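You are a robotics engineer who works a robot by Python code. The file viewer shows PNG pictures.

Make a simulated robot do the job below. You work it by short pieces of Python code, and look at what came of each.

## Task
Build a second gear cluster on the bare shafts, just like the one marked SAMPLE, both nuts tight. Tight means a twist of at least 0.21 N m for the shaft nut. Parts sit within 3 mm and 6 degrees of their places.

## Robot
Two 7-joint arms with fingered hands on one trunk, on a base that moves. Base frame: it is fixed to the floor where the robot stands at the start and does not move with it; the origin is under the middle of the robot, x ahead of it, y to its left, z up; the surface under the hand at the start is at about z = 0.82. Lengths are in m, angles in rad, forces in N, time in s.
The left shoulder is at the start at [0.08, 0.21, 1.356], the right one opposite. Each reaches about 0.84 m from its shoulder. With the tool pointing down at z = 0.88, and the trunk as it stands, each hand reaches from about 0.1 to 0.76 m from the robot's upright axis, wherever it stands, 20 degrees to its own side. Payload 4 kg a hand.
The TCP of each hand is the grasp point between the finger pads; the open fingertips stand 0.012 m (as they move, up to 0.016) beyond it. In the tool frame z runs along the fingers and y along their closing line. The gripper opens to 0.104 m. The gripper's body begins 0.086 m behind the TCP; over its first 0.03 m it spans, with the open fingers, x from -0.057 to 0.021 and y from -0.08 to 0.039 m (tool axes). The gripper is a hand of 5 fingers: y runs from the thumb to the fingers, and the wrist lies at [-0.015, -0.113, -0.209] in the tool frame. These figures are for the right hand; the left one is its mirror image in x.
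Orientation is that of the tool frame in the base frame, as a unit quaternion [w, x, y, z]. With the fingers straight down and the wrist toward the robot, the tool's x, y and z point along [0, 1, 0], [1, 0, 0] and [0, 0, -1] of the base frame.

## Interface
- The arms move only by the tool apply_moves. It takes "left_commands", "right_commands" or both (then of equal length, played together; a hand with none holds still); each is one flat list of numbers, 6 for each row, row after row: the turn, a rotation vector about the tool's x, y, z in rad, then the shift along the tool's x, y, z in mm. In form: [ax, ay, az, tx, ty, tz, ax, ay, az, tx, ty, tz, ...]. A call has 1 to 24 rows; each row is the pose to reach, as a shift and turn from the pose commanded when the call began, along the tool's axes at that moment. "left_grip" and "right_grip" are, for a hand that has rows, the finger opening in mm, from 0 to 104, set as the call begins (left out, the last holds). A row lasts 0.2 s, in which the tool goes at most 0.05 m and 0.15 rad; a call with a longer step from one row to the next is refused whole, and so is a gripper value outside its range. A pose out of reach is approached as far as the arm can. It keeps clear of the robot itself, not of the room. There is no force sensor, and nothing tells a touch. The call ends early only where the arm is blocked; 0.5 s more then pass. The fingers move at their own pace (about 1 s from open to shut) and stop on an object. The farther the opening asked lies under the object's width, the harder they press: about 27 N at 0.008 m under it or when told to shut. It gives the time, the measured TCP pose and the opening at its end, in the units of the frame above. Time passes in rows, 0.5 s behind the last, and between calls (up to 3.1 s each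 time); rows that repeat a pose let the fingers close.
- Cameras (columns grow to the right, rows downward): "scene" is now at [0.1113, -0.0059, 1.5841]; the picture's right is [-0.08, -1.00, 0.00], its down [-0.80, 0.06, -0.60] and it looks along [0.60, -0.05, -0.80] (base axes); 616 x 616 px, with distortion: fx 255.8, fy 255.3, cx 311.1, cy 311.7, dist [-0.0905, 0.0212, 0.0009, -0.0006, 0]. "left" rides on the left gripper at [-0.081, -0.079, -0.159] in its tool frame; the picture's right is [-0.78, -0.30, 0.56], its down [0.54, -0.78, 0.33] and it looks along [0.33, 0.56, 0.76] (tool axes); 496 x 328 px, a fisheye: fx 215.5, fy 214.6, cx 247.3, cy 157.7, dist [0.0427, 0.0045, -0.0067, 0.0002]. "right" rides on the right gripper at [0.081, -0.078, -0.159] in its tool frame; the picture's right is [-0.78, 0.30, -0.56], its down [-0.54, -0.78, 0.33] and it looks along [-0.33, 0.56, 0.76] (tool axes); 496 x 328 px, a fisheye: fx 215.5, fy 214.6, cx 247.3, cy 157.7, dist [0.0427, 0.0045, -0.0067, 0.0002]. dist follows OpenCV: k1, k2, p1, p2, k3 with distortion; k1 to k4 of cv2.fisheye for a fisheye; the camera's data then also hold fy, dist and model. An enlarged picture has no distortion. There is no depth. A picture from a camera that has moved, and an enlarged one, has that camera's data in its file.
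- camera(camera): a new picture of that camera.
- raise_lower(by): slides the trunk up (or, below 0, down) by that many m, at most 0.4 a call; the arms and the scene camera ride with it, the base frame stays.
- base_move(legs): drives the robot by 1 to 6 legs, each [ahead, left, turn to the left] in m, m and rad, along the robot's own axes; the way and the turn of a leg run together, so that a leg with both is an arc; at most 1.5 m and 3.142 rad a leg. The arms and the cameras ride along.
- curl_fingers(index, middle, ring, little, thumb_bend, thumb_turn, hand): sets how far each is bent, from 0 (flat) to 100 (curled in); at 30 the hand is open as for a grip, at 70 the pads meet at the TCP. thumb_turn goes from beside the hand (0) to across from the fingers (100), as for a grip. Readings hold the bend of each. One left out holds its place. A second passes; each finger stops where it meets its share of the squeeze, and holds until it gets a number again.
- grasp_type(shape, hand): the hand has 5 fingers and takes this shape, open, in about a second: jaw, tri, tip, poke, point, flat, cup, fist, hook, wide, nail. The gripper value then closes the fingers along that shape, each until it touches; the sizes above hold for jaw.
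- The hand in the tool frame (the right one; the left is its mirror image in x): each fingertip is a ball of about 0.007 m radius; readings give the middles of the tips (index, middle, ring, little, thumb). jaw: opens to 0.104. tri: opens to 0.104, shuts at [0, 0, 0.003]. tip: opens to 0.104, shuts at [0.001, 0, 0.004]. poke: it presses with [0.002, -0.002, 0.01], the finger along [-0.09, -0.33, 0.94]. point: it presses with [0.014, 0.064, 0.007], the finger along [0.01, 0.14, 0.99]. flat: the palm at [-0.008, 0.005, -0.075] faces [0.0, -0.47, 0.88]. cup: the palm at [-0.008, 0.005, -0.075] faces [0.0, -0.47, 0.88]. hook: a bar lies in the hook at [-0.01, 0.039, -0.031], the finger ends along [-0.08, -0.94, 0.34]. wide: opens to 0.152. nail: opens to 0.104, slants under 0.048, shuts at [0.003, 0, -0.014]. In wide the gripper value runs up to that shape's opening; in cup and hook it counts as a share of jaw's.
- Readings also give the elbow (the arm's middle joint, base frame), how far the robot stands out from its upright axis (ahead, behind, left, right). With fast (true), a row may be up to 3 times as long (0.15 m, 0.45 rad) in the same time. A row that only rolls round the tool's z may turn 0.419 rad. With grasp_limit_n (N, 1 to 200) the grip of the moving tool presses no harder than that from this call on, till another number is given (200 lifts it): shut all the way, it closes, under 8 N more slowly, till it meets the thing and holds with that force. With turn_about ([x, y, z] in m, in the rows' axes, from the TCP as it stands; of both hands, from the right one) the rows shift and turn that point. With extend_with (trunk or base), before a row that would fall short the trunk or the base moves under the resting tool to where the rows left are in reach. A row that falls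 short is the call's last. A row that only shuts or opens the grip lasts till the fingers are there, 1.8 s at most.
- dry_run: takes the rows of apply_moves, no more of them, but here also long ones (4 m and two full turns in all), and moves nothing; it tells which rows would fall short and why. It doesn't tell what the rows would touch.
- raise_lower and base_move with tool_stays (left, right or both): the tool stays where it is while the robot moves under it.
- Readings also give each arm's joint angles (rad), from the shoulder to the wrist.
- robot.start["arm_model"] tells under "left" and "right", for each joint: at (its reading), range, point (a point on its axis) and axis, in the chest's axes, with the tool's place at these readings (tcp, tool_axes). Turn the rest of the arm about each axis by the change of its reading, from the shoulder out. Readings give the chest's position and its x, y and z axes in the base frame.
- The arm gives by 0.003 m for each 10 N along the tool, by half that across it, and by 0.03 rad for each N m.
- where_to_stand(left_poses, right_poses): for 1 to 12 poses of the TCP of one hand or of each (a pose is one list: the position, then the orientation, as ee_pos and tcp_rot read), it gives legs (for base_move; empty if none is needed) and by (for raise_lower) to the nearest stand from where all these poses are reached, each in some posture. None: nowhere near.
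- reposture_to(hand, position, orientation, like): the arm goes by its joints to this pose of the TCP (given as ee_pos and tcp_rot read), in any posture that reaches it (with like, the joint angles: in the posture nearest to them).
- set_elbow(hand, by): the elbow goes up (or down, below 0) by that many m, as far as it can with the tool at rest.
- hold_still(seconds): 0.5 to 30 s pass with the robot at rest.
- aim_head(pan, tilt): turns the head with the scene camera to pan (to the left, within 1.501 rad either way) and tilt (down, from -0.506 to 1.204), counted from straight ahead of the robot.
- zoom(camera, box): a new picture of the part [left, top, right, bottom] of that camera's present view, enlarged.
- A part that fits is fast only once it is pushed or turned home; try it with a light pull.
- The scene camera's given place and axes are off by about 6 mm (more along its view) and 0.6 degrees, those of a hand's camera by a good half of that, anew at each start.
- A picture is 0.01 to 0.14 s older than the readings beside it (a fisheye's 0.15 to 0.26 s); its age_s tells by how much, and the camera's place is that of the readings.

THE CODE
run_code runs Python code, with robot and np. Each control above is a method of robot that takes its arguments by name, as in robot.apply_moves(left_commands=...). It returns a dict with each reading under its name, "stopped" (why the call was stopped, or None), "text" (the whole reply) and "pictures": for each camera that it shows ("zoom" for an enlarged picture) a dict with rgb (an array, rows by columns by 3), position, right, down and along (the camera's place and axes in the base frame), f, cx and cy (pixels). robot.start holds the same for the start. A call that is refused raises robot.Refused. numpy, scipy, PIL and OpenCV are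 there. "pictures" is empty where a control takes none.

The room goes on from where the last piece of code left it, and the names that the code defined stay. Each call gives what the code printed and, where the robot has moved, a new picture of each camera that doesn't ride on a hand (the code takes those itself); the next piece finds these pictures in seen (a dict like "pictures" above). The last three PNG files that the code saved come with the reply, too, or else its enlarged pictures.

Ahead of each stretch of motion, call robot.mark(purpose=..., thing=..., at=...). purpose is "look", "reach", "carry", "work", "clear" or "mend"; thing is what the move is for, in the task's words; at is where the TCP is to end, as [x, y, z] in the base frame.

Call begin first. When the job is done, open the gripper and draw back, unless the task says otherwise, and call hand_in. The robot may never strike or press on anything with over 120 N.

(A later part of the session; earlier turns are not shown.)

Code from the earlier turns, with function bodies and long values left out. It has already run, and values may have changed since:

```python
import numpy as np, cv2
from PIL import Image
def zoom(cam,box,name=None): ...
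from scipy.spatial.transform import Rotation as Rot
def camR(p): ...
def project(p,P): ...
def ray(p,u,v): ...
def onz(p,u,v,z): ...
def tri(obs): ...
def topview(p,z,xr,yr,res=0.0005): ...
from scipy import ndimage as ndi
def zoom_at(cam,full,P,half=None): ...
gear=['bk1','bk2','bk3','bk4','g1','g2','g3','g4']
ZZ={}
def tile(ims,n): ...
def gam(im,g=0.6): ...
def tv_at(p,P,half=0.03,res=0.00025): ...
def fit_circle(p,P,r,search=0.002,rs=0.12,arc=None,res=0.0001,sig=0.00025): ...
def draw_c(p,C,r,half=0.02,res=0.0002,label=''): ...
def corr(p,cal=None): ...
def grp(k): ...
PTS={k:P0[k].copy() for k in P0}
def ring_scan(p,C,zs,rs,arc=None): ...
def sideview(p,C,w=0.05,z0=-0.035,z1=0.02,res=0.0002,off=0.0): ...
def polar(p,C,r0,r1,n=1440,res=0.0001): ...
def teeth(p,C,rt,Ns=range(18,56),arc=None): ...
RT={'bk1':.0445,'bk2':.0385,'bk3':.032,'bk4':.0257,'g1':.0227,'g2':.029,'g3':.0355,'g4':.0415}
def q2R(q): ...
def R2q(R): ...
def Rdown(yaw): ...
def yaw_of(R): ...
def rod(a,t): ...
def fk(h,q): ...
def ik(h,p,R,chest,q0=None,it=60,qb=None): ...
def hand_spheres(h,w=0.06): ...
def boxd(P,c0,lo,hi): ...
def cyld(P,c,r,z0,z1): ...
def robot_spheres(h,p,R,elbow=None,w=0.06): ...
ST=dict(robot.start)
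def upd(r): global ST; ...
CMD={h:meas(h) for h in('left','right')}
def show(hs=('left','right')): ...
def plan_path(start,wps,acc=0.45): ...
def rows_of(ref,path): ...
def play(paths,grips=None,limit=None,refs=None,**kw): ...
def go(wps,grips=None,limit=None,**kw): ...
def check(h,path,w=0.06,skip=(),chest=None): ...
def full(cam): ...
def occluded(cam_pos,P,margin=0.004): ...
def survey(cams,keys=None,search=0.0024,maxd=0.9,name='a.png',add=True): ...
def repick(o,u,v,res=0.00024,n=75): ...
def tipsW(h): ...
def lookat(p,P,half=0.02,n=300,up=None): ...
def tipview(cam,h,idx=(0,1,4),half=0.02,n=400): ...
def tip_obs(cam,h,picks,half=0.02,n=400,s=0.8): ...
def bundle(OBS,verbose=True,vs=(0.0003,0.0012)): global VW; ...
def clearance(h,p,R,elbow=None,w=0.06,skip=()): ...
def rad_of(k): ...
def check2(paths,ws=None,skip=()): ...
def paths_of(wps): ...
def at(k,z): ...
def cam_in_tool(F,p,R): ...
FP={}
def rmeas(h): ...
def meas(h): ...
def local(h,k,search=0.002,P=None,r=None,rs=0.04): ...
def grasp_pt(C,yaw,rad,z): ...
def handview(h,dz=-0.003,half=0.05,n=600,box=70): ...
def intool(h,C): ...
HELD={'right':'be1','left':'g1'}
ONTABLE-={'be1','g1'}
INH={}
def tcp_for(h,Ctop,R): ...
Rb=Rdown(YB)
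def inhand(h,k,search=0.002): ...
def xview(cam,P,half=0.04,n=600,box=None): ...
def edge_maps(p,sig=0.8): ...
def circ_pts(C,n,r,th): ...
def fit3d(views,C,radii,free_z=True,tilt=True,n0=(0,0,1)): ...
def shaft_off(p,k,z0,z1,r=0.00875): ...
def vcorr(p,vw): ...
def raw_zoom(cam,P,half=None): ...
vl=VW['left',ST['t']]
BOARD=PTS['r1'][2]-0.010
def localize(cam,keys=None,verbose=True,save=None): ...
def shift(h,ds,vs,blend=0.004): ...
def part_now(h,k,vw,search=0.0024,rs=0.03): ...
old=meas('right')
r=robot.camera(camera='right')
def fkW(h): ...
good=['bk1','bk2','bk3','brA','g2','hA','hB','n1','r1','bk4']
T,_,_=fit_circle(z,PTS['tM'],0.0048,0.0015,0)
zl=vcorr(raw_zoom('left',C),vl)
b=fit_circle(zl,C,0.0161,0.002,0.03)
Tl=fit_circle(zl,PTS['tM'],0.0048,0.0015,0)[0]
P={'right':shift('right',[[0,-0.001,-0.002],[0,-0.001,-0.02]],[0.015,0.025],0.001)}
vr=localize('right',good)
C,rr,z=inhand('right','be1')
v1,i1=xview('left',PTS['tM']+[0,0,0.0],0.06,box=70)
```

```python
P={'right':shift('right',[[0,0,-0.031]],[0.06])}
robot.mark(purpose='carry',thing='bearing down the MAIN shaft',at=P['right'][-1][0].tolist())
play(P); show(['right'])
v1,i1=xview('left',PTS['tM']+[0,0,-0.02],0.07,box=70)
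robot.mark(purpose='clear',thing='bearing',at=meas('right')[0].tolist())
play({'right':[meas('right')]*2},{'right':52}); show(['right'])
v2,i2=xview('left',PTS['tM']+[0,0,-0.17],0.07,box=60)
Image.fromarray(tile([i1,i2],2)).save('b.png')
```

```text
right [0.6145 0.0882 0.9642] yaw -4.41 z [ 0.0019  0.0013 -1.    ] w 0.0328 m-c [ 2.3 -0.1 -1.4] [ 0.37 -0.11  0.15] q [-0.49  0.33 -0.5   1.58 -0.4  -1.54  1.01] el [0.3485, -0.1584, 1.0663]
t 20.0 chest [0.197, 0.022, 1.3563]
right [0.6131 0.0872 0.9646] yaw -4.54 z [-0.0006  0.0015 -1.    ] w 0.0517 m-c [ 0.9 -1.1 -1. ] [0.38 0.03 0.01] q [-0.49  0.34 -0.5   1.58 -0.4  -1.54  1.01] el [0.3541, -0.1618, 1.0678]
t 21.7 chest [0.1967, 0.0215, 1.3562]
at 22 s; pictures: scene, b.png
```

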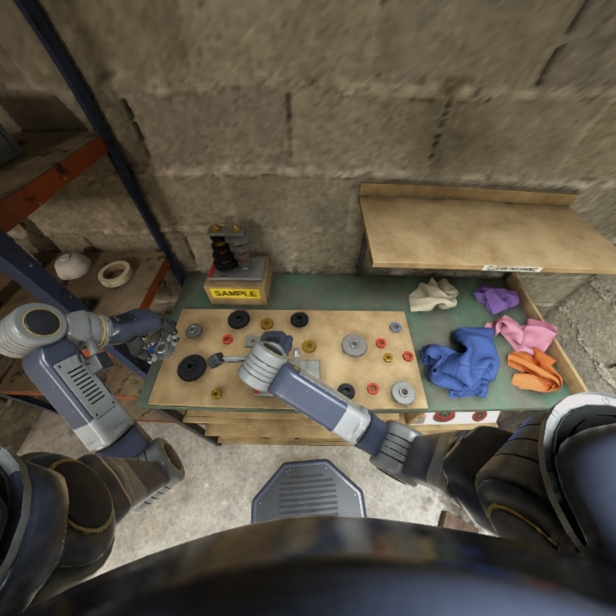

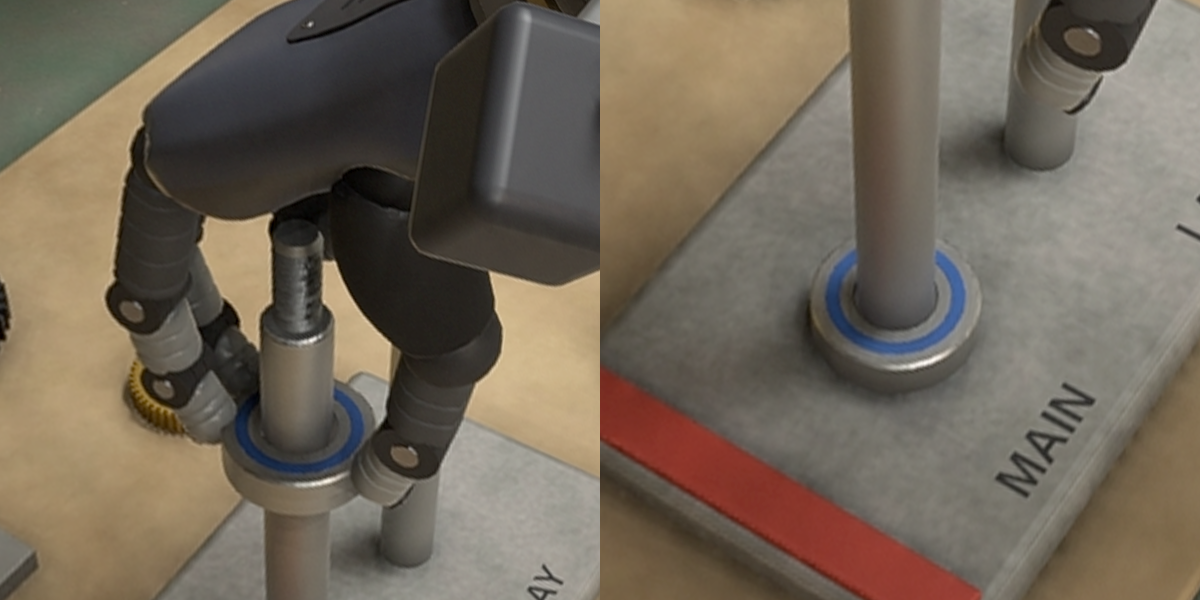

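```python
del HELD['right']
def tmeas(h,vw):
    """tool pose from the located picture"""
    meas(h); F=FP[h][1]; Fc=corr(F); Fv=vcorr(F,vw); p,R=meas(h); D=camR(Fv)@camR(Fc).T
    return Fv['position']+D@(p-Fc['position']),D@R
def est(h):
    """best guess of the pose without a picture fix"""
    (p1,R1),(p2,R2)=meas(h),rmeas(h)
    return (p1+p2)/2,Rot.from_matrix([R1,R2]).mean().as_matrix()
def cref(h):
    """the commanded pose, slowly pulled toward the readings"""
    p,R=est(h); pc,Rc=CMD[h]
    CMD[h]=(pc+0.3*(p-pc),Rot.from_rotvec(0.25*Rot.from_matrix(R@Rc.T).as_rotvec()).as_matrix()@Rc); return CMD[h]
def travel(wps,grips=None,skip=(),ws=None,dry=False,delay=None,minclear=8):
    refs={h:cref(h) if not dry else CMD[h] for h in wps}
    P={h:[refs[h]]*(delay or {}).get(h,0)+plan_path(refs[h],w) for h,w in wps.items()}
    c,n=check2(P,ws or {h:g/1000 for h,g in (grips or {}).items() if g>0},skip); print(c,n)
    bad=[k for k,v in c.items() if ('IK' in k and v>3) or ('IK' not in k and v<(minclear if k[2:] not in('tM','tL') else -1))]
    if dry or bad: print('NOT MOVED',bad); return P
    play(P,grips,refs=refs); show(list(wps)); return P
p,R=CMD['right']
wp={'right':[([p[0],p[1],1.062],R,0.15,0.015),([0.61,-0.07,1.06],Rdown(-5),0.22,0.06),([0.655,-0.25,0.895],Rdown(-8),0.22,0.06),(at('be2',0.888),Rdown(-8),0.2,0.012),(at('be2',0.865),Rdown(-8),0.08)]}
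robot.mark(purpose='reach',thing='second bearing',at=at('be2',0.865).tolist())
P=travel(wp)
```

```text
{'r:shelf': 20, 'r:tM': 11, 'r:tL': 5} 19
right [ 0.7683 -0.3273  0.8622] yaw -8.06 z [ 0.      0.0028 -1.    ] w 0.0518 m-c [ 0.4  1.  -2.8] [ 0.16 -0.   -0.06] q [ 0.32  0.41  0.04  1.1   0.16 -0.87 -0.29] el [0.3732, -0.2215, 1.073]
t 26.7 chest [0.1965, 0.0203, 1.3559]
at 27 s; pictures: scene
```

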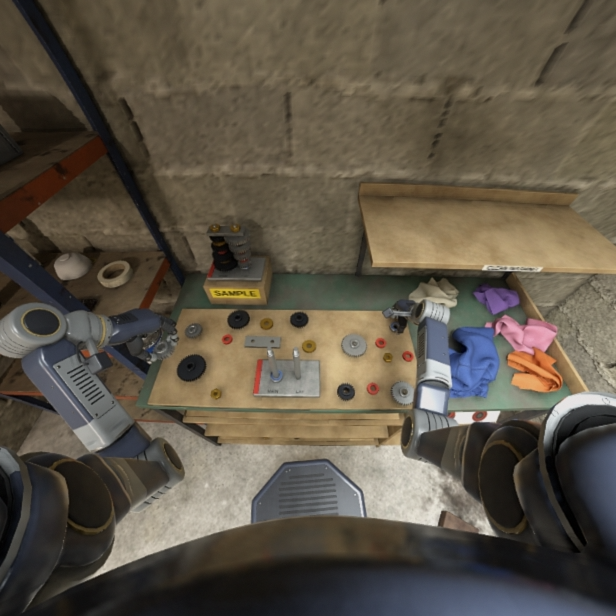

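```python
RAD={'be':0.0193,'r':0.0168,'br':0.0225,'bk1':0.0435,'bk2':0.0375,'bk3':0.0305,'bk4':0.024,'g1':0.021,'g2':0.027,'g3':0.034,'g4':0.040}
HT={'be':0.0124,'r':0.010,'br':0.0104,'gear':0.0278,'h':0.0104,'n':0.0124}
def radk(k): return RAD[k] if k in gear else RAD[grp(k)]
def rel(h,dps,vs,dR=None,blend=0.002):
    """path of small world shifts from the commanded pose"""
    p,R=CMD[h]; return plan_path((p,R),[(p+np.array(d),R if dR is None else dR@R,v,blend) for d,v in zip(dps,vs)])
def step(paths,grips=None,limit=None): return play(paths,grips,limit,refs={h:CMD[h] for h in paths})
def aim_pick(h,k,zoff=None):
    vw=localize(h); p,R=tmeas(h,vw); z=vcorr(raw_zoom(h,PTS[k]),vw); C,rr,s=fit_circle(z,PTS[k],rad_of(k),0.0016,0.03)
    if zoff is None: zoff=0.0178 if k in gear else {'be':0.0118}.get(grp(k),0.0111)
    g=grasp_pt(C,yaw_of(R),radk(k),BOARD+zoff); d=g-p; print(h,k,'seen',C,round(rr*1000,2),'shift',(d*1000).round(1))
    return rel(h,[[d[0],d[1],d[2]*0.35],d],[0.05,0.05],blend=0.004)
def took(h,k):
    ONTABLE.discard(k); HELD[h]=k; vw=localize(h); p,R=tmeas(h,vw)
    z=vcorr(raw_zoom(h,p),vw); C,rr,s=fit_circle(z,np.array([p[0],p[1],PTS[k][2]]),rad_of(k),0.0032,0.03)
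    INH[h]=dict(c=R.T@(C-p),r=rr,n=R.T@[0,0,1]); print(h,k,'in hand',(INH[h]['c']*1000).round(2),round(rr*1000,2),'tcp over board %.1f'%(1000*(p[2]-BOARD)),'w',ST[h+'_grip_width'])
def close(hs,limit=12):
    step({h:[CMD[h]]*2 for h in hs},{h:0 for h in hs},limit)
P={'right':aim_pick('right','be2')}
robot.mark(purpose='reach',thing='second bearing',at=P['right'][-1][0].tolist())
step(P); close(['right']); show(['right']); took('right','be2')
Image.fromarray(handview('right')).save('b.png')
```

```text
loc right [-1.2  0.1  1.6] [ 0.    0.01 -0.01] sd [0.2 0.2 0.2] {'be2': 0.1, 'n2': 0.1, 'r2': 0.3}
right be2 seen [ 0.7678 -0.3283  0.8454] 16.28 shift [  0.1  -1.  -18.7]
right [ 0.7696 -0.3282  0.845 ] yaw -8.02 z [-0.0007  0.0023 -1.    ] w 0.0332 m-c [ 1.7  1.1 -1.2] [ 0.13  0.04 -0.02] q [ 0.32  0.42  0.04  1.02  0.17 -0.81 -0.31] el [0.3742, -0.2227, 1.0743]
t 29.2 chest [0.1966, 0.0202, 1.3559]
loc right [-1.5 -1.   0. ] [-0.01  0.   -0.01] sd [0.6 0.5 1. ] {'r2': 0.0}
right be2 in hand [ 0.02 -1.43 -0.32] 16.27 tcp over board 11.8 w 0.0332
at 29 s; pictures: scene, b.png
```

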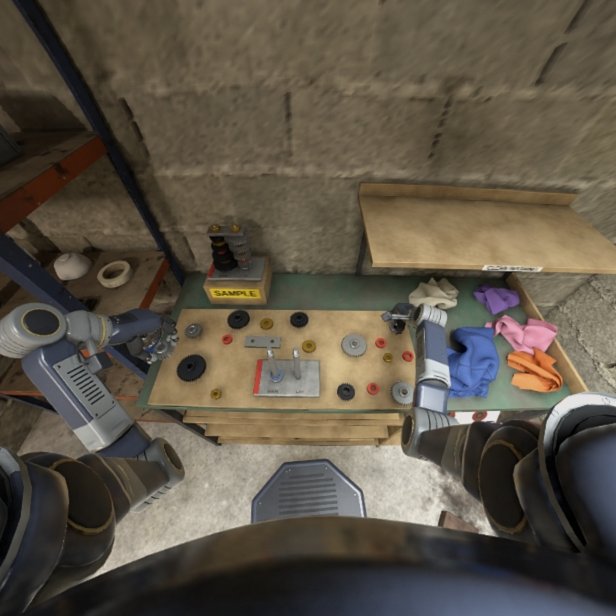

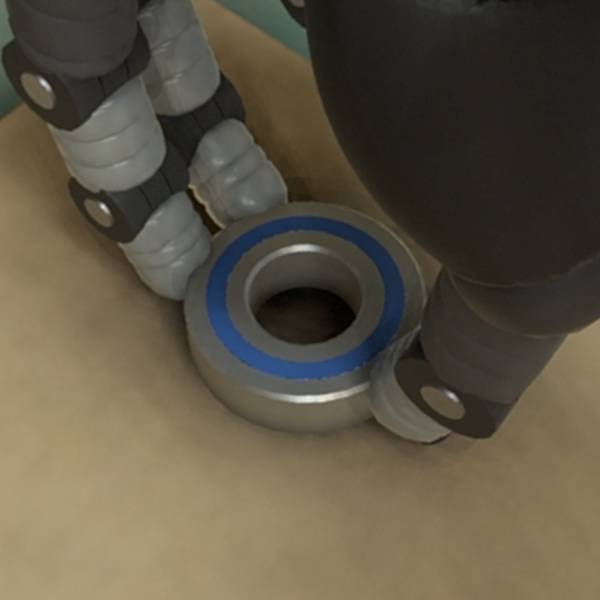

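```python
def camt(h):
    p,R=meas(h); return R.T@(corr(FP[h][1])['position']-p)
def rescale(h,rtrue):
    t=camt(h); INH[h]['c']=t+(INH[h]['c']-t)*rtrue/INH[h]['r']; INH[h]['r']=rtrue; print('in hand',INH[h]['c']*1000)
rescale('right',0.01614)
def hover_pt(h,sh,R,gap=0.008):
    k=HELD[h]; return PTS[sh]+[0,0,HT[grp(k)]+gap]-R@INH[h]['c']
p,R=CMD['right']; hov=hover_pt('right','tL',Rb)
wp={'right':[(p+[0,0,0.03],R,0.12,0.02),([0.675,-0.25,0.895],Rdown(-7),0.22,0.06),([0.61,-0.10,1.08],Rdown(-5),0.22,0.06),(hov+[0,0,0.03],Rb,0.2,0.015),(hov,Rb,0.08)]}
robot.mark(purpose='carry',thing='second bearing to the LAY shaft',at=hov.tolist())
P=travel(wp)
def where(h,vw=None,keys=None,verbose=True):
    k=HELD[h]; vw=localize(h,keys,verbose) if vw is None else vw
    C,rr,z=part_now(h,k,vw); return C,rr,z,vw
C,rr,z,vw=where('right'); print(C,rr,(PTS['tL']-C)*1000,intool('right',inhand('right','be2')[0])*1000)
v1,i1=xview('left',PTS['tL']+[0,0,0.0],0.05,box=60)
Image.fromarray(tile([handview('right'),i1],2)).save('b.png')
```

```text
in hand [ 0.6536 -2.0418 -1.5949]
{'r:shelf': 31, 'r:tM': 50, 'r:tL': 8} 16
right [0.6073 0.0205 1.0494] yaw -4.67 z [ 0.002   0.0026 -1.    ] w 0.0307 m-c [-1.7 -1.   0.3] [ 0.15 -0.11  0.12] q [-0.39  0.32 -0.44  1.91 -0.37 -1.77  0.75] el [0.3482, -0.1685, 1.0674]
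t 33.7 chest [0.1972, 0.0214, 1.3555]
loc right [0.2 0.4 0.3] [0.02 0.02 0.06] sd [0.2 0.1 0.1] {'bk2': 0.1, 'bk3': 0.1, 'bk4': 0.3, 'brA': 0.1, 'brB': 0.0, 'g3': 0.0, 'hA': 0.0, 'hB': 0.0, 'r1': 0.1, 'r3': 0.1, 'r4': 0.1, 'tL': 0.0, 'tM': 0.1}
[0.6057 0.0231 1.0513] 0.01606421531265787 [  1.4152  -0.7912 -20.9672] [ 2.0133 -2.0525 -1.5912]
at 34 s; pictures: scene, b.png
```

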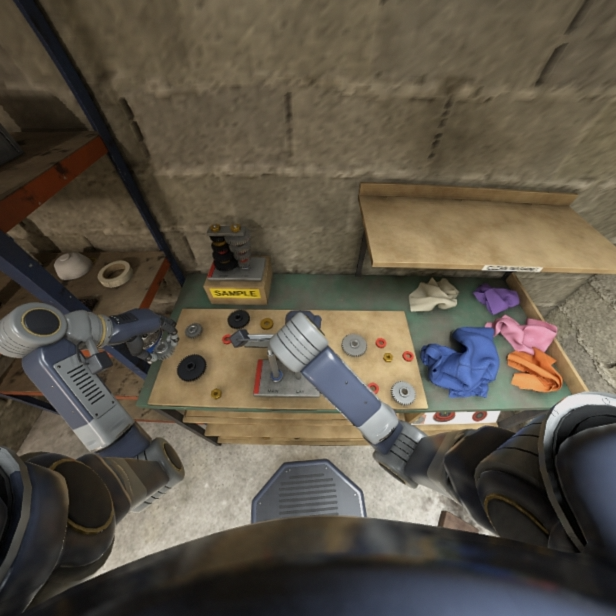

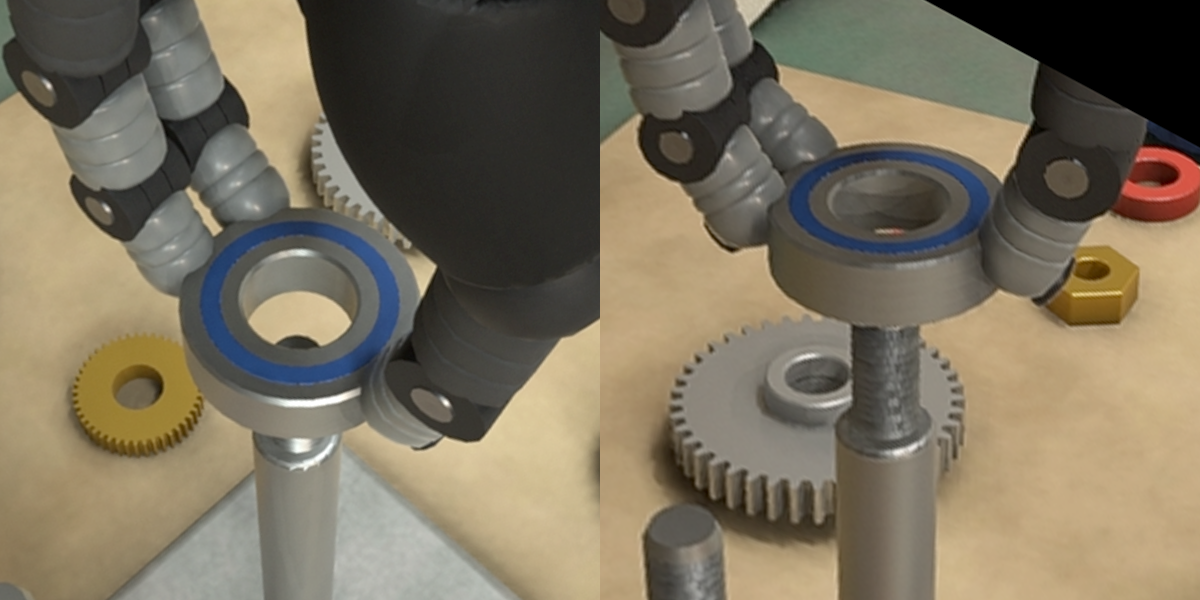

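```python
def where2(h,vw=None,ovw=None,keys=None):
    k=HELD[h]; C,rr,z,vw=where(h,vw,keys); Cs=z['position']+(C-z['position'])*INH[h]['r']/rr
    out='own %s r %.2f by size %s'%(C,rr*1000,Cs); best=(C+Cs)/2
    if ovw is not None:
        o='left' if h=='right' else 'right'; zo=raw_zoom(o,C)
        if zo is not None:
            zo=vcorr(zo,ovw); b=fit_circle(zo,C,rad_of(k),0.0024,0.03); X,e=tri([(z,*project(z,C)[0]),(zo,*project(zo,b[0])[0])]); out+=' two views %s %s'%(X,e)
            if max(e)<0.35 and abs(X[2]-C[2])<0.002: best=(best+X)/2
    print(out); return best
C=where2('right',vw,vl)
SHO=0.0272
def onto_stud(h,sh,C,gap=0.003):
    d=PTS[sh]+[0,0,-SHO+gap+HT[grp(HELD[h])]]-C; print('shift',(d*1000).round(1))
    return rel(h,[[d[0],d[1],-0.005],d],[0.03,0.05])
def down_shaft(h,sh,C,depth=0.062,ztop=None):
    d=PTS[sh]-C; p,R=CMD[h]; ctop=PTS[sh][2]-depth-INH[h]['c'][2] if ztop is None else ztop
    dz=ctop-C[2]; print('shift',(d[:2]*1000).round(1),round(dz*1000,1))
    a=max(dz,-0.010); L=[[d[0],d[1],-0.0015],[d[0],d[1],a]]+([[d[0],d[1],dz]] if dz<a else [])
    return rel(h,L,[0.015,0.025,0.07],blend=0.001)
P={'right':onto_stud('right','tL',C)}
robot.mark(purpose='carry',thing='second bearing onto the LAY shaft',at=P['right'][-1][0].tolist())
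step(P); C=where2('right',None,vl); print('off',((C-PTS['tL'])*1000).round(1))
Image.fromarray(handview('right')).save('b.png')
```

```text
own [0.6057 0.0231 1.0513] r 16.07 by size [0.606  0.0227 1.0506]
shift [  1.3  -0.6 -32.4]
loc right [-0.7 -1.4  2.3] [ 0.    0.01 -0.08] sd [0.1 0.1 0.1] {'bk2': 0.0, 'bk3': 0.1, 'bk4': 0.2, 'brA': 0.0, 'brB': 0.1, 'g3': 0.1, 'hA': 0.0, 'hB': 0.0, 'r1': 0.0, 'r3': 1.1, 'r4': 0.1, 'tL': 0.1, 'tM': 0.1}
own [0.6078 0.0217 1.0206] r 16.08 by size [0.6081 0.0213 1.0199] two views [0.6101 0.0201 1.0177] [np.float64(0.99), np.float64(0.99)]
off [  0.9  -0.8 -10.1]
at 35 s; pictures: scene, b.png
```

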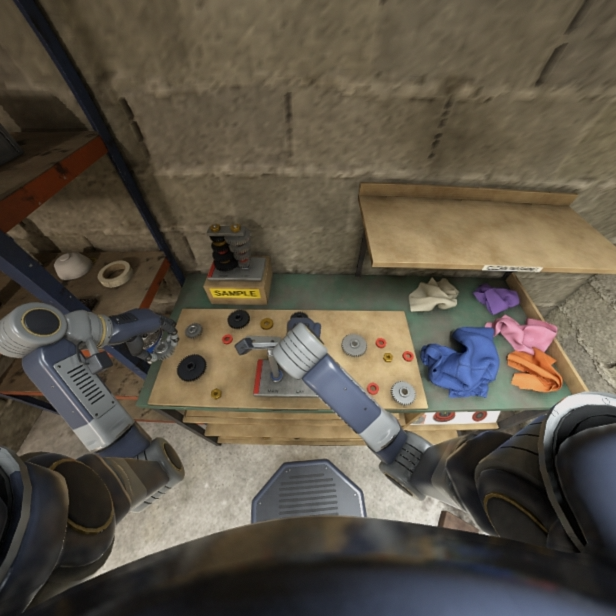

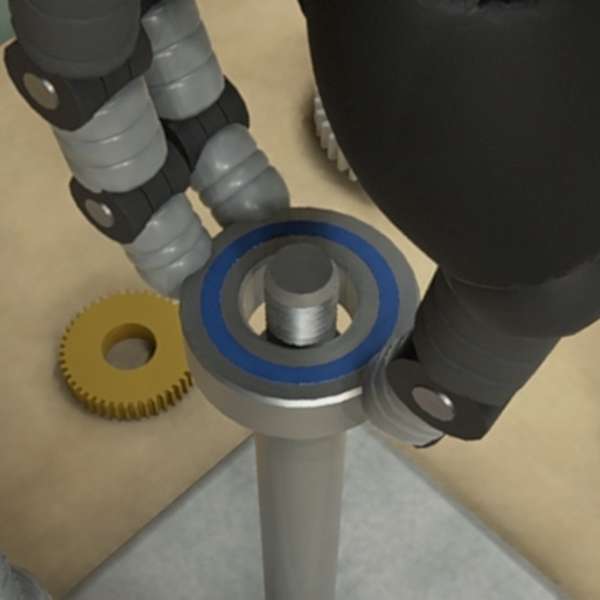

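```python
P={'right':down_shaft('right','tL',C)}
robot.mark(purpose='carry',thing='second bearing down the LAY shaft',at=P['right'][-1][0].tolist())
step(P); show(['right']); i0=handview('right')
C,rr,z=inhand('right','be2'); print(intool('right',C)*1000,rr)
def release(h,w,thing):
    robot.mark(purpose='clear',thing=thing,at=CMD[h][0].tolist()); step({h:[CMD[h]]},{h:w}); HELD.pop(h,None); print('opened',ST[h+'_grip_width'])
if np.linalg.norm(intool('right',C)-INH['right']['c'])<0.004: release('right',48,'second bearing')
v2,i2=xview('left',(PTS['tM']+PTS['tL'])/2+[0,0,-0.17],0.07,box=60)
Image.fromarray(tile([i0,i2],2)).save('b.png')
```

```text
shift [-0.9  0.8] -50.3
right [0.6093 0.0209 0.9691] yaw -4.63 z [ 0.0016  0.0032 -1.    ] w 0.0297 m-c [-0.1 -0.8  2.7] [ 0.18 -0.09  0.16] q [-0.36  0.16 -0.44  1.78 -0.42 -1.48  0.83] el [0.305, -0.1871, 1.0568]
t 36.6 chest [0.1968, 0.0218, 1.3555]
[ 2.1255 -2.0545 -1.59  ] 0.016078270434662766
opened 0.0487
at 38 s; pictures: scene, b.png
```

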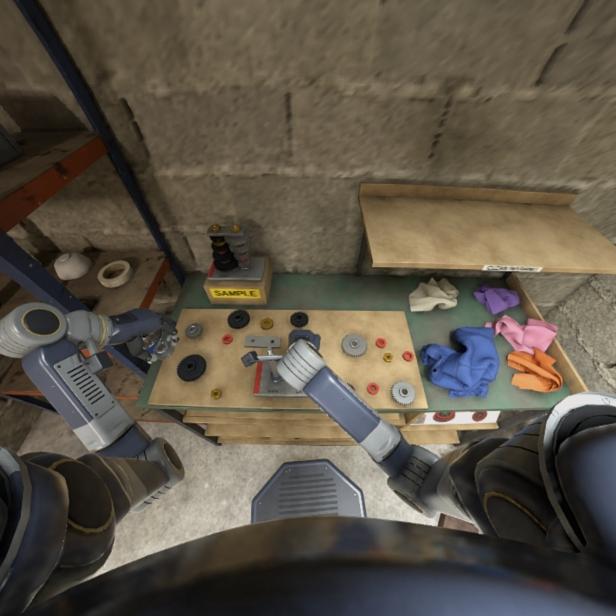

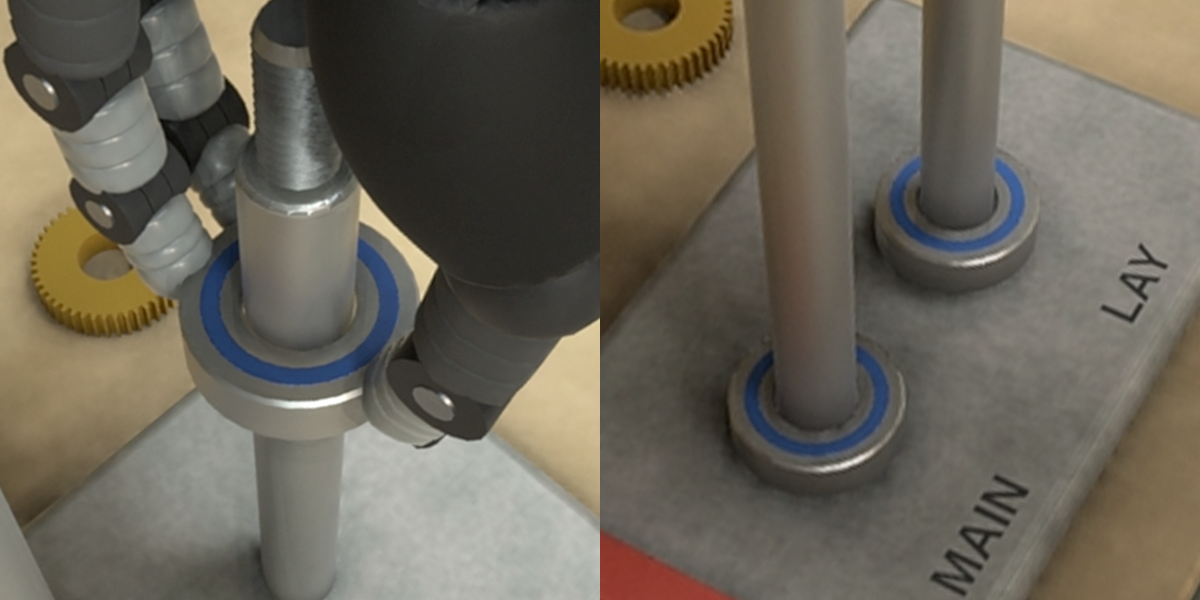

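```python
C,rr,z=inhand('left','g1'); print(intool('left',C)*1000,rr)
INH['left']['c']=intool('left',C); INH['left']['r']=0.0092
p,R=CMD['right']; hov=hover_pt('left','tL',Rb)
wp={'right':[([p[0],p[1],1.058],R,0.15,0.015),([0.615,-0.14,1.05],Rdown(-5),0.22,0.06),(at('r3',0.89),Rdown(-8),0.22,0.015),(at('r3',0.863),Rdown(-8),0.08)],
    'left':[(hov+[0,0,0.028],Rb,0.2,0.015),(hov,Rb,0.08)]}
robot.mark(purpose='carry',thing='smallest grey gear to the LAY shaft (right hand goes to a red spacer)',at=hov.tolist())
P=travel(wp,delay={'left':4})
C=where2('left'); print('off',((C-PTS['tL'])*1000).round(1))
Image.fromarray(tile([handview('left'),handview('right')],2)).save('b.png')
```

```text
[-0.6043 -1.1373 -9.6301] 0.009138824751692481
{'l:tM': 40, 'l:tL': 15, 'r:shelf': 46, 'r:tM': 51, 'r:tL': 11} 16
right [ 0.6534 -0.3408  0.8617] yaw -8.10 z [-0.004   0.0055 -1.    ] w 0.0482 m-c [ 0.4 -1.1 -1.3] [ 0.31  0.23 -0.1 ] q [ 0.38  0.08  0.14  1.48  0.27 -0.97 -0.48] el [0.2808, -0.1883, 1.0546]
left [0.607  0.0241 1.0542] yaw -5.03 z [ 0.0009 -0.0011 -1.    ] w 0.0341 m-c [-1.3  1.3 -2.3] [-0.07 -0.05 -0.23] q [-0.16  0.31 -0.6   1.98 -0.23 -1.72  0.6 ] el [0.3513, 0.2296, 1.0652]
t 42.5 chest [0.196, 0.0188, 1.3559]
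loc left [-0.3  1.2 -0.2] [-0.02 -0.04  0.07] sd [0.3 0.3 0.2] {'bk1': 0.1, 'bk3': 0.1, 'bk4': 0.2, 'brB': 0.2, 'g4': 0.1, 'hA': 0.1, 'hB': 1.8, 'n1': 0.1, 'n2': 0.2, 'r2': 0.1, 'r4': 0.1, 'tL': 1.6}
own [0.6055 0.0254 1.0637] r 9.04 by size [0.607  0.0266 1.0611]
off [-0.8  3.7 32. ]
at 42 s; pictures: scene, b.png
```

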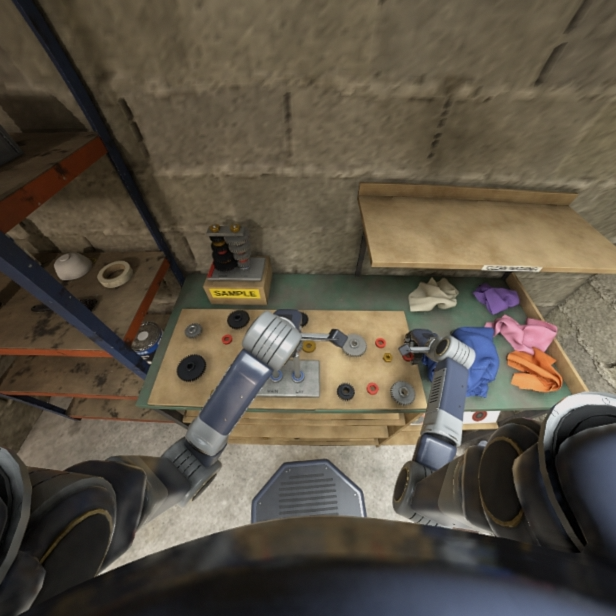

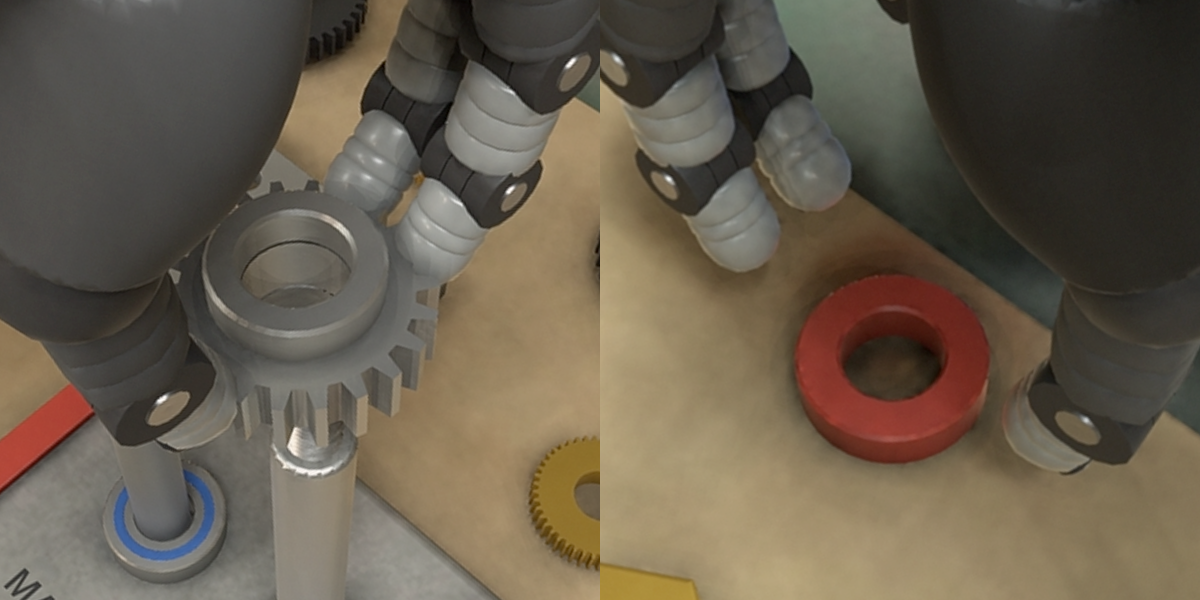

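```python
from scipy.optimize import minimize
NT={'bk1':43,'bk2':37,'bk3':30,'bk4':24,'g1':21,'g2':27,'g3':34,'g4':40}
GP=dict(m=2.045e-3,add=1.0,ded=1.25,wt=0.75e-3,wr=2.0e-3,dz=-0.0073)
def outline(k,ph,G=GP):
    N=NT[k]; rt=G['m']*(N/2+G['add']); rr=G['m']*(N/2-G['ded']); P=[];T=[]
    a=np.array([rr,-G['wr']]);b=np.array([rt,-G['wt']]);c=np.array([rt,G['wt']]);d=np.array([rr,G['wr']]); e=np.array([[np.cos(2*np.pi/N),-np.sin(2*np.pi/N)],[np.sin(2*np.pi/N),np.cos(2*np.pi/N)]])@a
    for (u,v),ss in (((a,b),(.2,.5,.8)),((b,c),(.35,.65)),((c,d),(.2,.5,.8)),((d,e),(.35,.65))):
        for s in ss: P.append(u+(v-u)*s);T.append((v-u)/np.linalg.norm(v-u))
    P=np.array(P)@[1,1j];T=np.array(T)@[1,1j]; w=np.exp(1j*(ph+2*np.pi*np.arange(N)/N))[:,None]
    P=(P*w).ravel();T=(T*w).ravel()
    return np.c_[P.real,P.imag,np.full(len(P),G['dz'])],np.c_[T.real,T.imag,0*T.real]
def edge_score(p,EM,P,T):
    uv=project(p,P); t=project(p,P+T*1e-4)-uv; t/=np.linalg.norm(t,axis=1)[:,None]; gx,gy=EM
    a=np.stack([ndi.map_coordinates(gx[...,k],uv.T[::-1],order=1) for k in range(3)],1); b=np.stack([ndi.map_coordinates(gy[...,k],uv.T[::-1],order=1) for k in range(3)],1)
    gn=np.linalg.norm(a*t[:,1:]-b*t[:,:1],axis=1); gt=np.linalg.norm(a*t[:,:1]+b*t[:,1:],axis=1)
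    return np.mean(np.sqrt(np.maximum(gn-0.5*gt,0)+1e-5))
def fit_gear(views,k,C,free_z=True,tilt=False,G=GP,ph=None,move=True):
    EM=[edge_maps(p,1.3) for p in views]; N=NT[k]; ray_=(C-views[0]['position']); ray_/=-ray_[2]
    def pose(x): return C+(np.array([x[0],x[1],0])*move-ray_*x[2]*free_z*2)/1000,Rot.from_rotvec(np.array([x[4],x[5],0])*0.02*tilt).as_matrix()
    def sc(x):
        c,R=pose(x); P,T=outline(k,x[3]/(N*1.02),G); return -sum(edge_score(p,e,c+P@R.T,T@R.T) for p,e in zip(views,EM))
    phs=np.arange(0,2*np.pi*1.02,0.3) if ph is None else [ph*N*1.02]
    x=min(([0,0,0,q,0,0] for q in phs),key=sc); x=np.array(x,float)
    for s in(0.4,0.15): x=minimize(sc,x,method='Nelder-Mead',options=dict(initial_simplex=np.vstack([x,x+s*np.eye(6)]),xatol=0.01,fatol=1e-6,maxfev=700)).x
    c,R=pose(x); return c,x[3]/(N*1.02),R,-sc(x)
def draw_gear(p,k,c,ph,R=np.eye(3),n=600,G=GP):
    v=lookat(p,c+[0,0,G['dz']],radk(k)+0.008,n); im=gam(v['rgb'],0.6); P,T=outline(k,ph,G)
    for u in project(v,c+P@R.T): cv2.circle(im,(int(round(u[0])),int(round(u[1]))),1,(0,255,0),-1)
    return im
cal_set=[('bk3',vcorr(ZZ['bk3','right'],VW['right',15.5])),('bk1',vcorr(ZZ['bk1','left'],VW['left',15.5])),('bk2',vcorr(ZZ['bk2','right'],VW['right',15.5])),('g4',vcorr(ZZ['g4','right'],VW['right',8.6]))]
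phs=[fit_gear([p],k,PTS[k],False,move=False)[1] for k,p in cal_set]; EMs=[edge_maps(p,1.2) for k,p in cal_set]
def gp(x): return dict(m=2.045e-3*(1+x[0]*0.01),add=1+x[1]*0.2,ded=1.25+x[2]*0.2,wt=0.75e-3+x[3]*3e-4,wr=2e-3+x[4]*3e-4,dz=-0.0073+x[5]*1e-3)
def sc(x):
    s=0
    for i,(k,p) in enumerate(cal_set):
        P,T=outline(k,phs[i]+x[6+i]*0.005,gp(x)); s+=edge_score(p,EMs[i],PTS[k]+P,T)
    return -s
x=np.zeros(10)
for s in(0.5,0.2): x=minimize(sc,x,method='Nelder-Mead',options=dict(initial_simplex=np.vstack([x,x+s*np.eye(10)]),maxfev=1200)).x
GP.update(gp(x)); print(GP)
vw=localize('left'); C,rr,z=part_now('left','g1',vw); c,ph,Rg,s=fit_gear([z],'g1',C,True,False); print(C,c,ph,s); c2,ph2,Rg,s=fit_gear([z],'g1',c,True,True,ph=ph); print(c2,Rg[:,2],s)
Image.fromarray(tile([draw_gear(z,'g1',c,ph)]+[draw_gear(p,k,PTS[k],phs[i]+x[6+i]*0.005) for i,(k,p) in enumerate(cal_set[:3])],2)).save('a.png')
```

```text
{'m': np.float64(0.002010746974719681), 'add': np.float64(1.2205549616898232), 'ded': np.float64(0.6845134027887482), 'wt': np.float64(0.0013444044441269015), 'wr': np.float64(0.0022026278434407), 'dz': np.float64(-0.007705211361984941)}
loc left [-0.3  1.2 -0.2] [-0.02 -0.04  0.07] sd [0.3 0.3 0.2] {'bk1': 0.1, 'bk3': 0.1, 'bk4': 0.2, 'brB': 0.2, 'g4': 0.1, 'hA': 0.1, 'hB': 1.8, 'n1': 0.1, 'n2': 0.2, 'r2': 0.1, 'r4': 0.1, 'tL': 1.6}
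[0.6055 0.0254 1.0637] [0.6058 0.0257 1.063 ] 0.2740960545515555 0.12071776738783944
[0.6057 0.0254 1.0632] [-0.0008 -0.0291  0.9996] 0.12599598577760304
at 42 s; pictures: a.png
```

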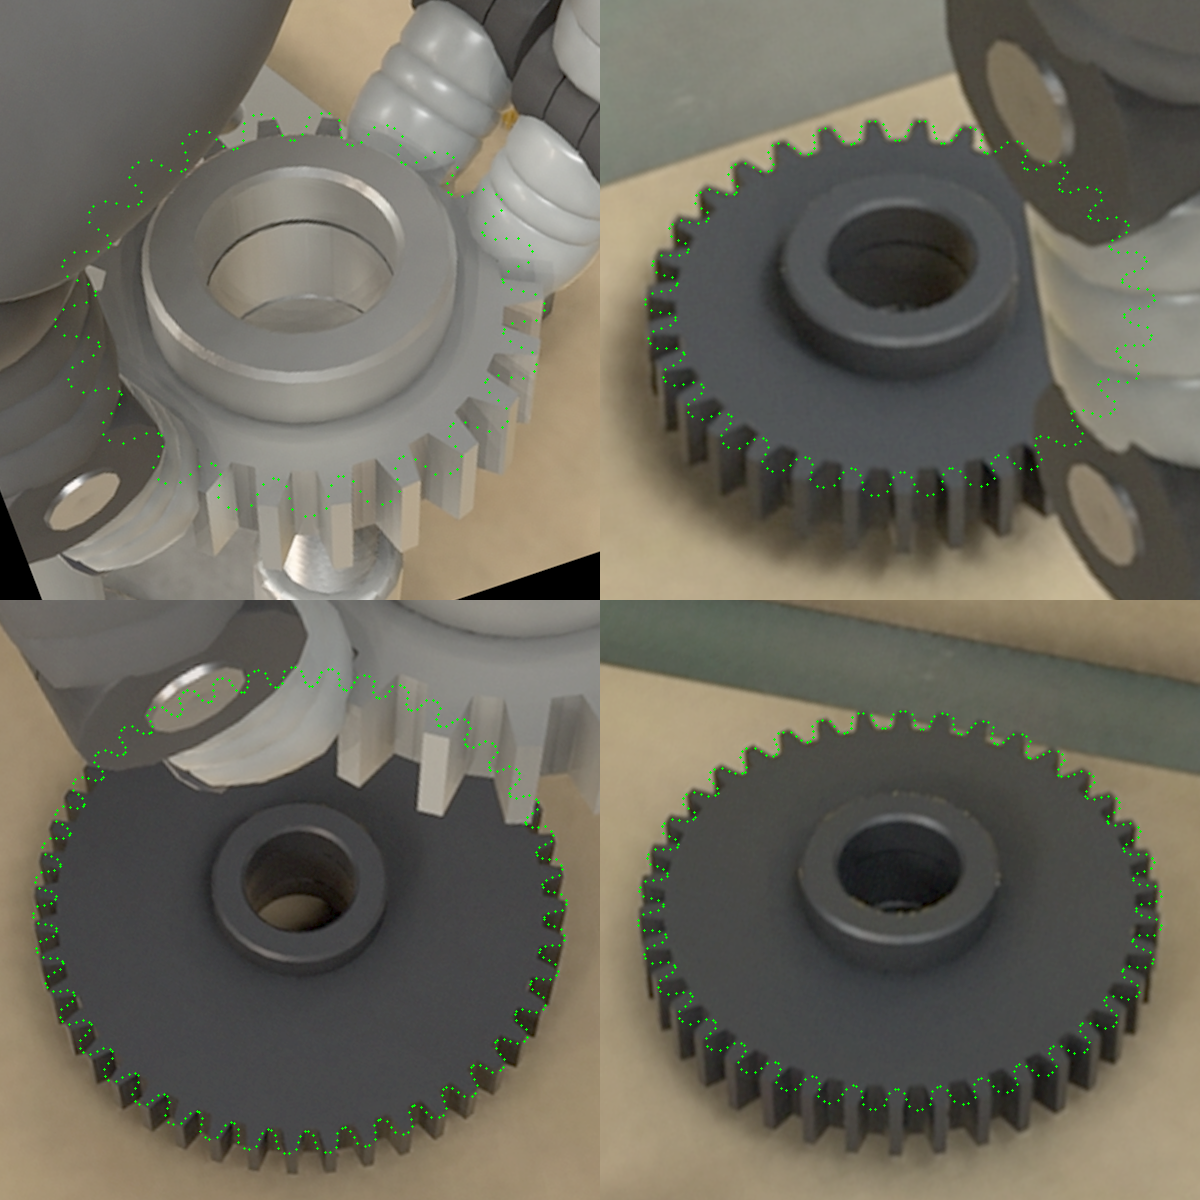

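```python
RTIP={k:RT[k]*1.034 for k in gear}
def outline(k,ph,G=GP):
    N=NT[k]; rt=RTIP[k]+G['dr']; rr=rt-G['h']; P=[];T=[]
    a=np.array([rr,-G['wr']]);b=np.array([rt,-G['wt']]);c=np.array([rt,G['wt']]);d=np.array([rr,G['wr']]); e=np.array([[np.cos(2*np.pi/N),-np.sin(2*np.pi/N)],[np.sin(2*np.pi/N),np.cos(2*np.pi/N)]])@a
    for (u,v),ss in (((a,b),(.2,.5,.8)),((b,c),(.35,.65)),((c,d),(.2,.5,.8)),((d,e),(.35,.65))):
        for s in ss: P.append(u+(v-u)*s);T.append((v-u)/np.linalg.norm(v-u))
    P=np.array(P)@[1,1j];T=np.array(T)@[1,1j]; w=np.exp(1j*(ph+2*np.pi*np.arange(N)/N))[:,None]
    P=(P*w).ravel();T=(T*w).ravel()
    return np.c_[P.real,P.imag,np.full(len(P),G['dz'])],np.c_[T.real,T.imag,0*T.real]
GP.clear(); GP.update(dr=0.0,h=0.0039,wt=0.0009,wr=0.002,dz=-0.0076)
vs_=localize('scene',verbose=True); vL=vw
src={}
for k in gear:
    if k=='g1': src[k]=(z,C); continue
    src[k]=(vcorr(raw_zoom('scene',PTS[k],30),vs_),PTS[k])
for k in('bk1','bk4','g4'): src[k]=(vcorr(raw_zoom('left',PTS[k]),vL),PTS[k]) if k!='bk1' else src[k]
PH={}
for k,(p,c) in src.items():
    E=edge_maps(p,1.2); N0=NT[k]; res=[]
    for N in range(N0-1,N0+3):
        NT[k]=N; res.append(max((edge_score(p,E,c+outline(k,q)[0],outline(k,q)[1]),N,q) for q in np.linspace(0,2*np.pi/N,14,endpoint=False)))
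    b=max(res); NT[k]=b[1]; PH[k]=b[2]; print(k,[(r[1],round(r[0],3)) for r in res])
print(NT)
Image.fromarray(tile([draw_gear(p,k,c,PH[k],n=400) for k,(p,c) in src.items()],4)).save('a.png')
```

```text
loc scene [-0.2 -0.1 -0.1] [-0.  0. -0.] sd [0.7 0.7 0.4] {'bk1': 0.1, 'bk2': 0.0, 'bk4': 0.1, 'brB': 0.1, 'g2': 0.2, 'g3': 0.0, 'g4': 0.1, 'n2': 0.1, 'r1': 0.2, 'r2': 0.2, 'r4': 0.2}
bk1 [(42, np.float64(0.259)), (43, np.float64(0.269)), (44, np.float64(0.436)), (45, np.float64(0.232))]
bk2 [(36, np.float64(0.281)), (37, np.float64(0.291)), (38, np.float64(0.442)), (39, np.float64(0.251))]
bk3 [(29, np.float64(0.179)), (30, np.float64(0.179)), (31, np.float64(0.228)), (32, np.float64(0.191))]
bk4 [(23, np.float64(0.253)), (24, np.float64(0.266)), (25, np.float64(0.437)), (26, np.float64(0.248))]
g1 [(20, np.float64(0.118)), (21, np.float64(0.119)), (22, np.float64(0.13)), (23, np.float64(0.113))]
g2 [(26, np.float64(0.171)), (27, np.float64(0.164)), (28, np.float64(0.268)), (29, np.float64(0.168))]
g3 [(33, np.float64(0.211)), (34, np.float64(0.219)), (35, np.float64(0.396)), (36, np.float64(0.209))]
g4 [(39, np.float64(0.21)), (40, np.float64(0.206)), (41, np.float64(0.342)), (42, np.float64(0.213))]
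{'bk1': 44, 'bk2': 38, 'bk3': 31, 'bk4': 25, 'g1': 22, 'g2': 28, 'g3': 35, 'g4': 41}
at 42 s; pictures: a.png
```

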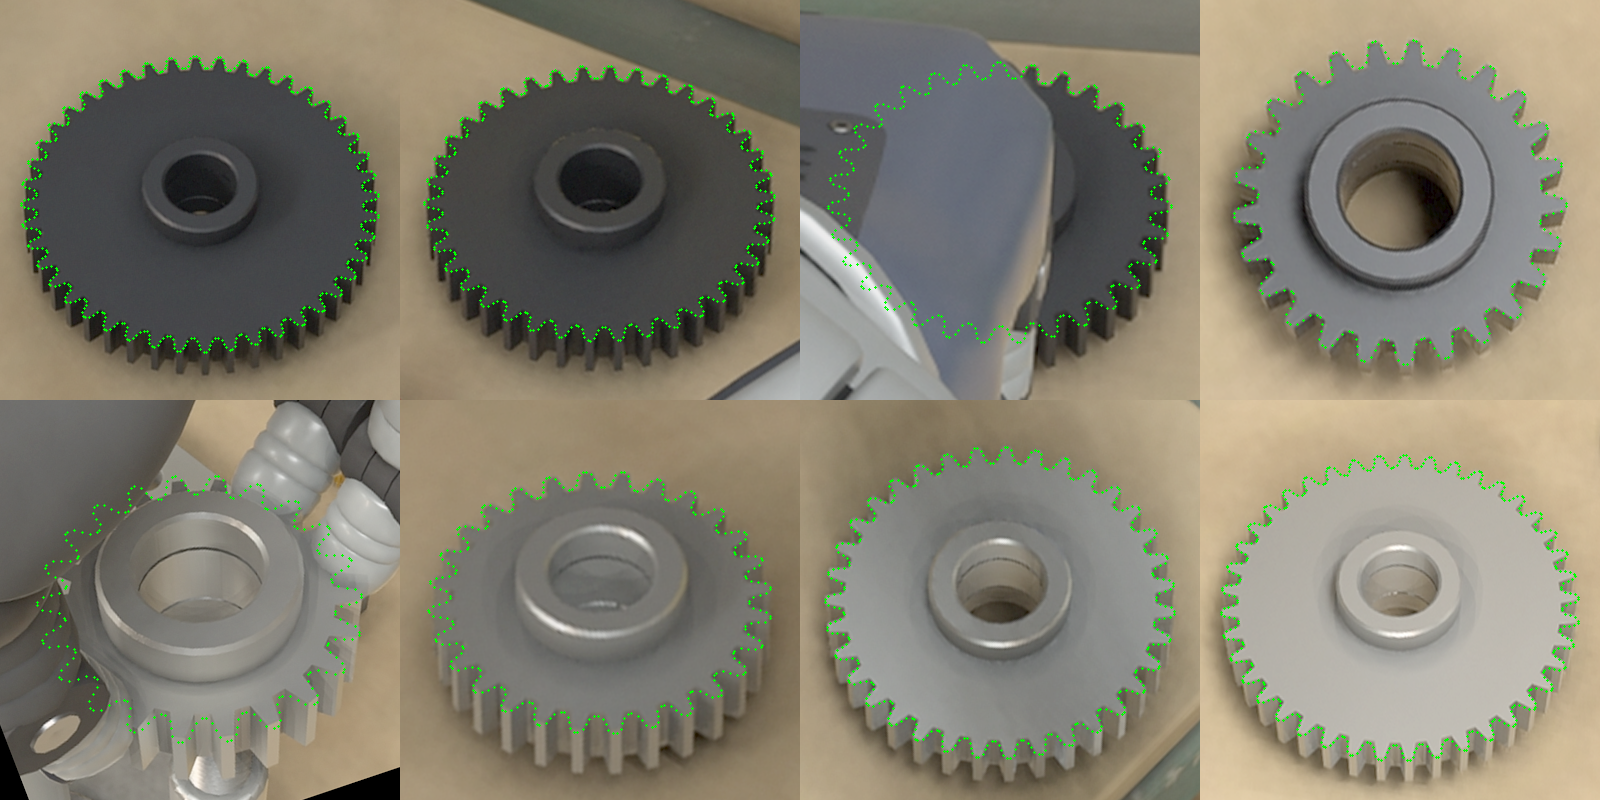

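```python
src['bk3']=cal_set[0][1],PTS['bk3']
src2=dict(src); src2['g1']=(vcorr(ZZ['g1','left'],VW['left',8.6]),PTS['g1'])
for k,(p,c) in src2.items():
    E=edge_maps(p,1.2); R0=RTIP[k]; N=NT[k]
    q0=max((edge_score(p,E,c+outline(k,q)[0],outline(k,q)[1]),q) for q in np.linspace(0,2*np.pi/N,14,endpoint=False))[1]
    def sc(x):
        G=dict(GP,dr=x[0]/1000,dz=GP['dz']+x[4]/1000*0); P,T=outline(k,q0+x[1]/1000/R0,G); return -edge_score(p,E,c+P+np.array([x[2],x[3],0])/1000,T)
    o=minimize(sc,np.zeros(4).tolist()+[0],method='Nelder-Mead',options=dict(initial_simplex=np.vstack([np.zeros(5),0.3*np.eye(5)]),maxfev=400)); RTIP[k]=R0+o.x[0]/1000; PH[k]=q0+o.x[1]/1000/R0
    print(k,round(RTIP[k]*1000,2),o.x[2:4].round(2),round(-o.fun,3))
c,ph,Rg,s=fit_gear([z],'g1',C,True,False); print(C,c,ph,s); c2,ph2,Rg,s=fit_gear([z],'g1',c,True,True,ph=ph); print(c2,Rg[:,2],s)
Image.fromarray(tile([draw_gear(z,'g1',c,ph),draw_gear(z,'g1',c2,ph2,Rg)],2)).save('a.png')
```

```text
bk1 45.57 [-0.01 -0.17] 0.496
bk2 39.54 [-0.08 -0.05] 0.463
bk3 32.54 [ 0.25 -0.07] 0.368
bk4 26.56 [0.01 0.07] 0.444
g1 23.55 [ 0.22 -0.01] 0.296
g2 29.53 [ 0.26 -0.03] 0.293
g3 36.58 [ 0.14 -0.17] 0.417
g4 42.53 [ 0.33 -0.09] 0.408
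[0.6055 0.0254 1.0637] [0.6079 0.0272 1.0599] 0.2757347730653675 0.16924326342465632
[0.6078 0.0272 1.06  ] [0.0097 0.0361 0.9993] 0.19445587846242732
at 42 s; pictures: a.png
```

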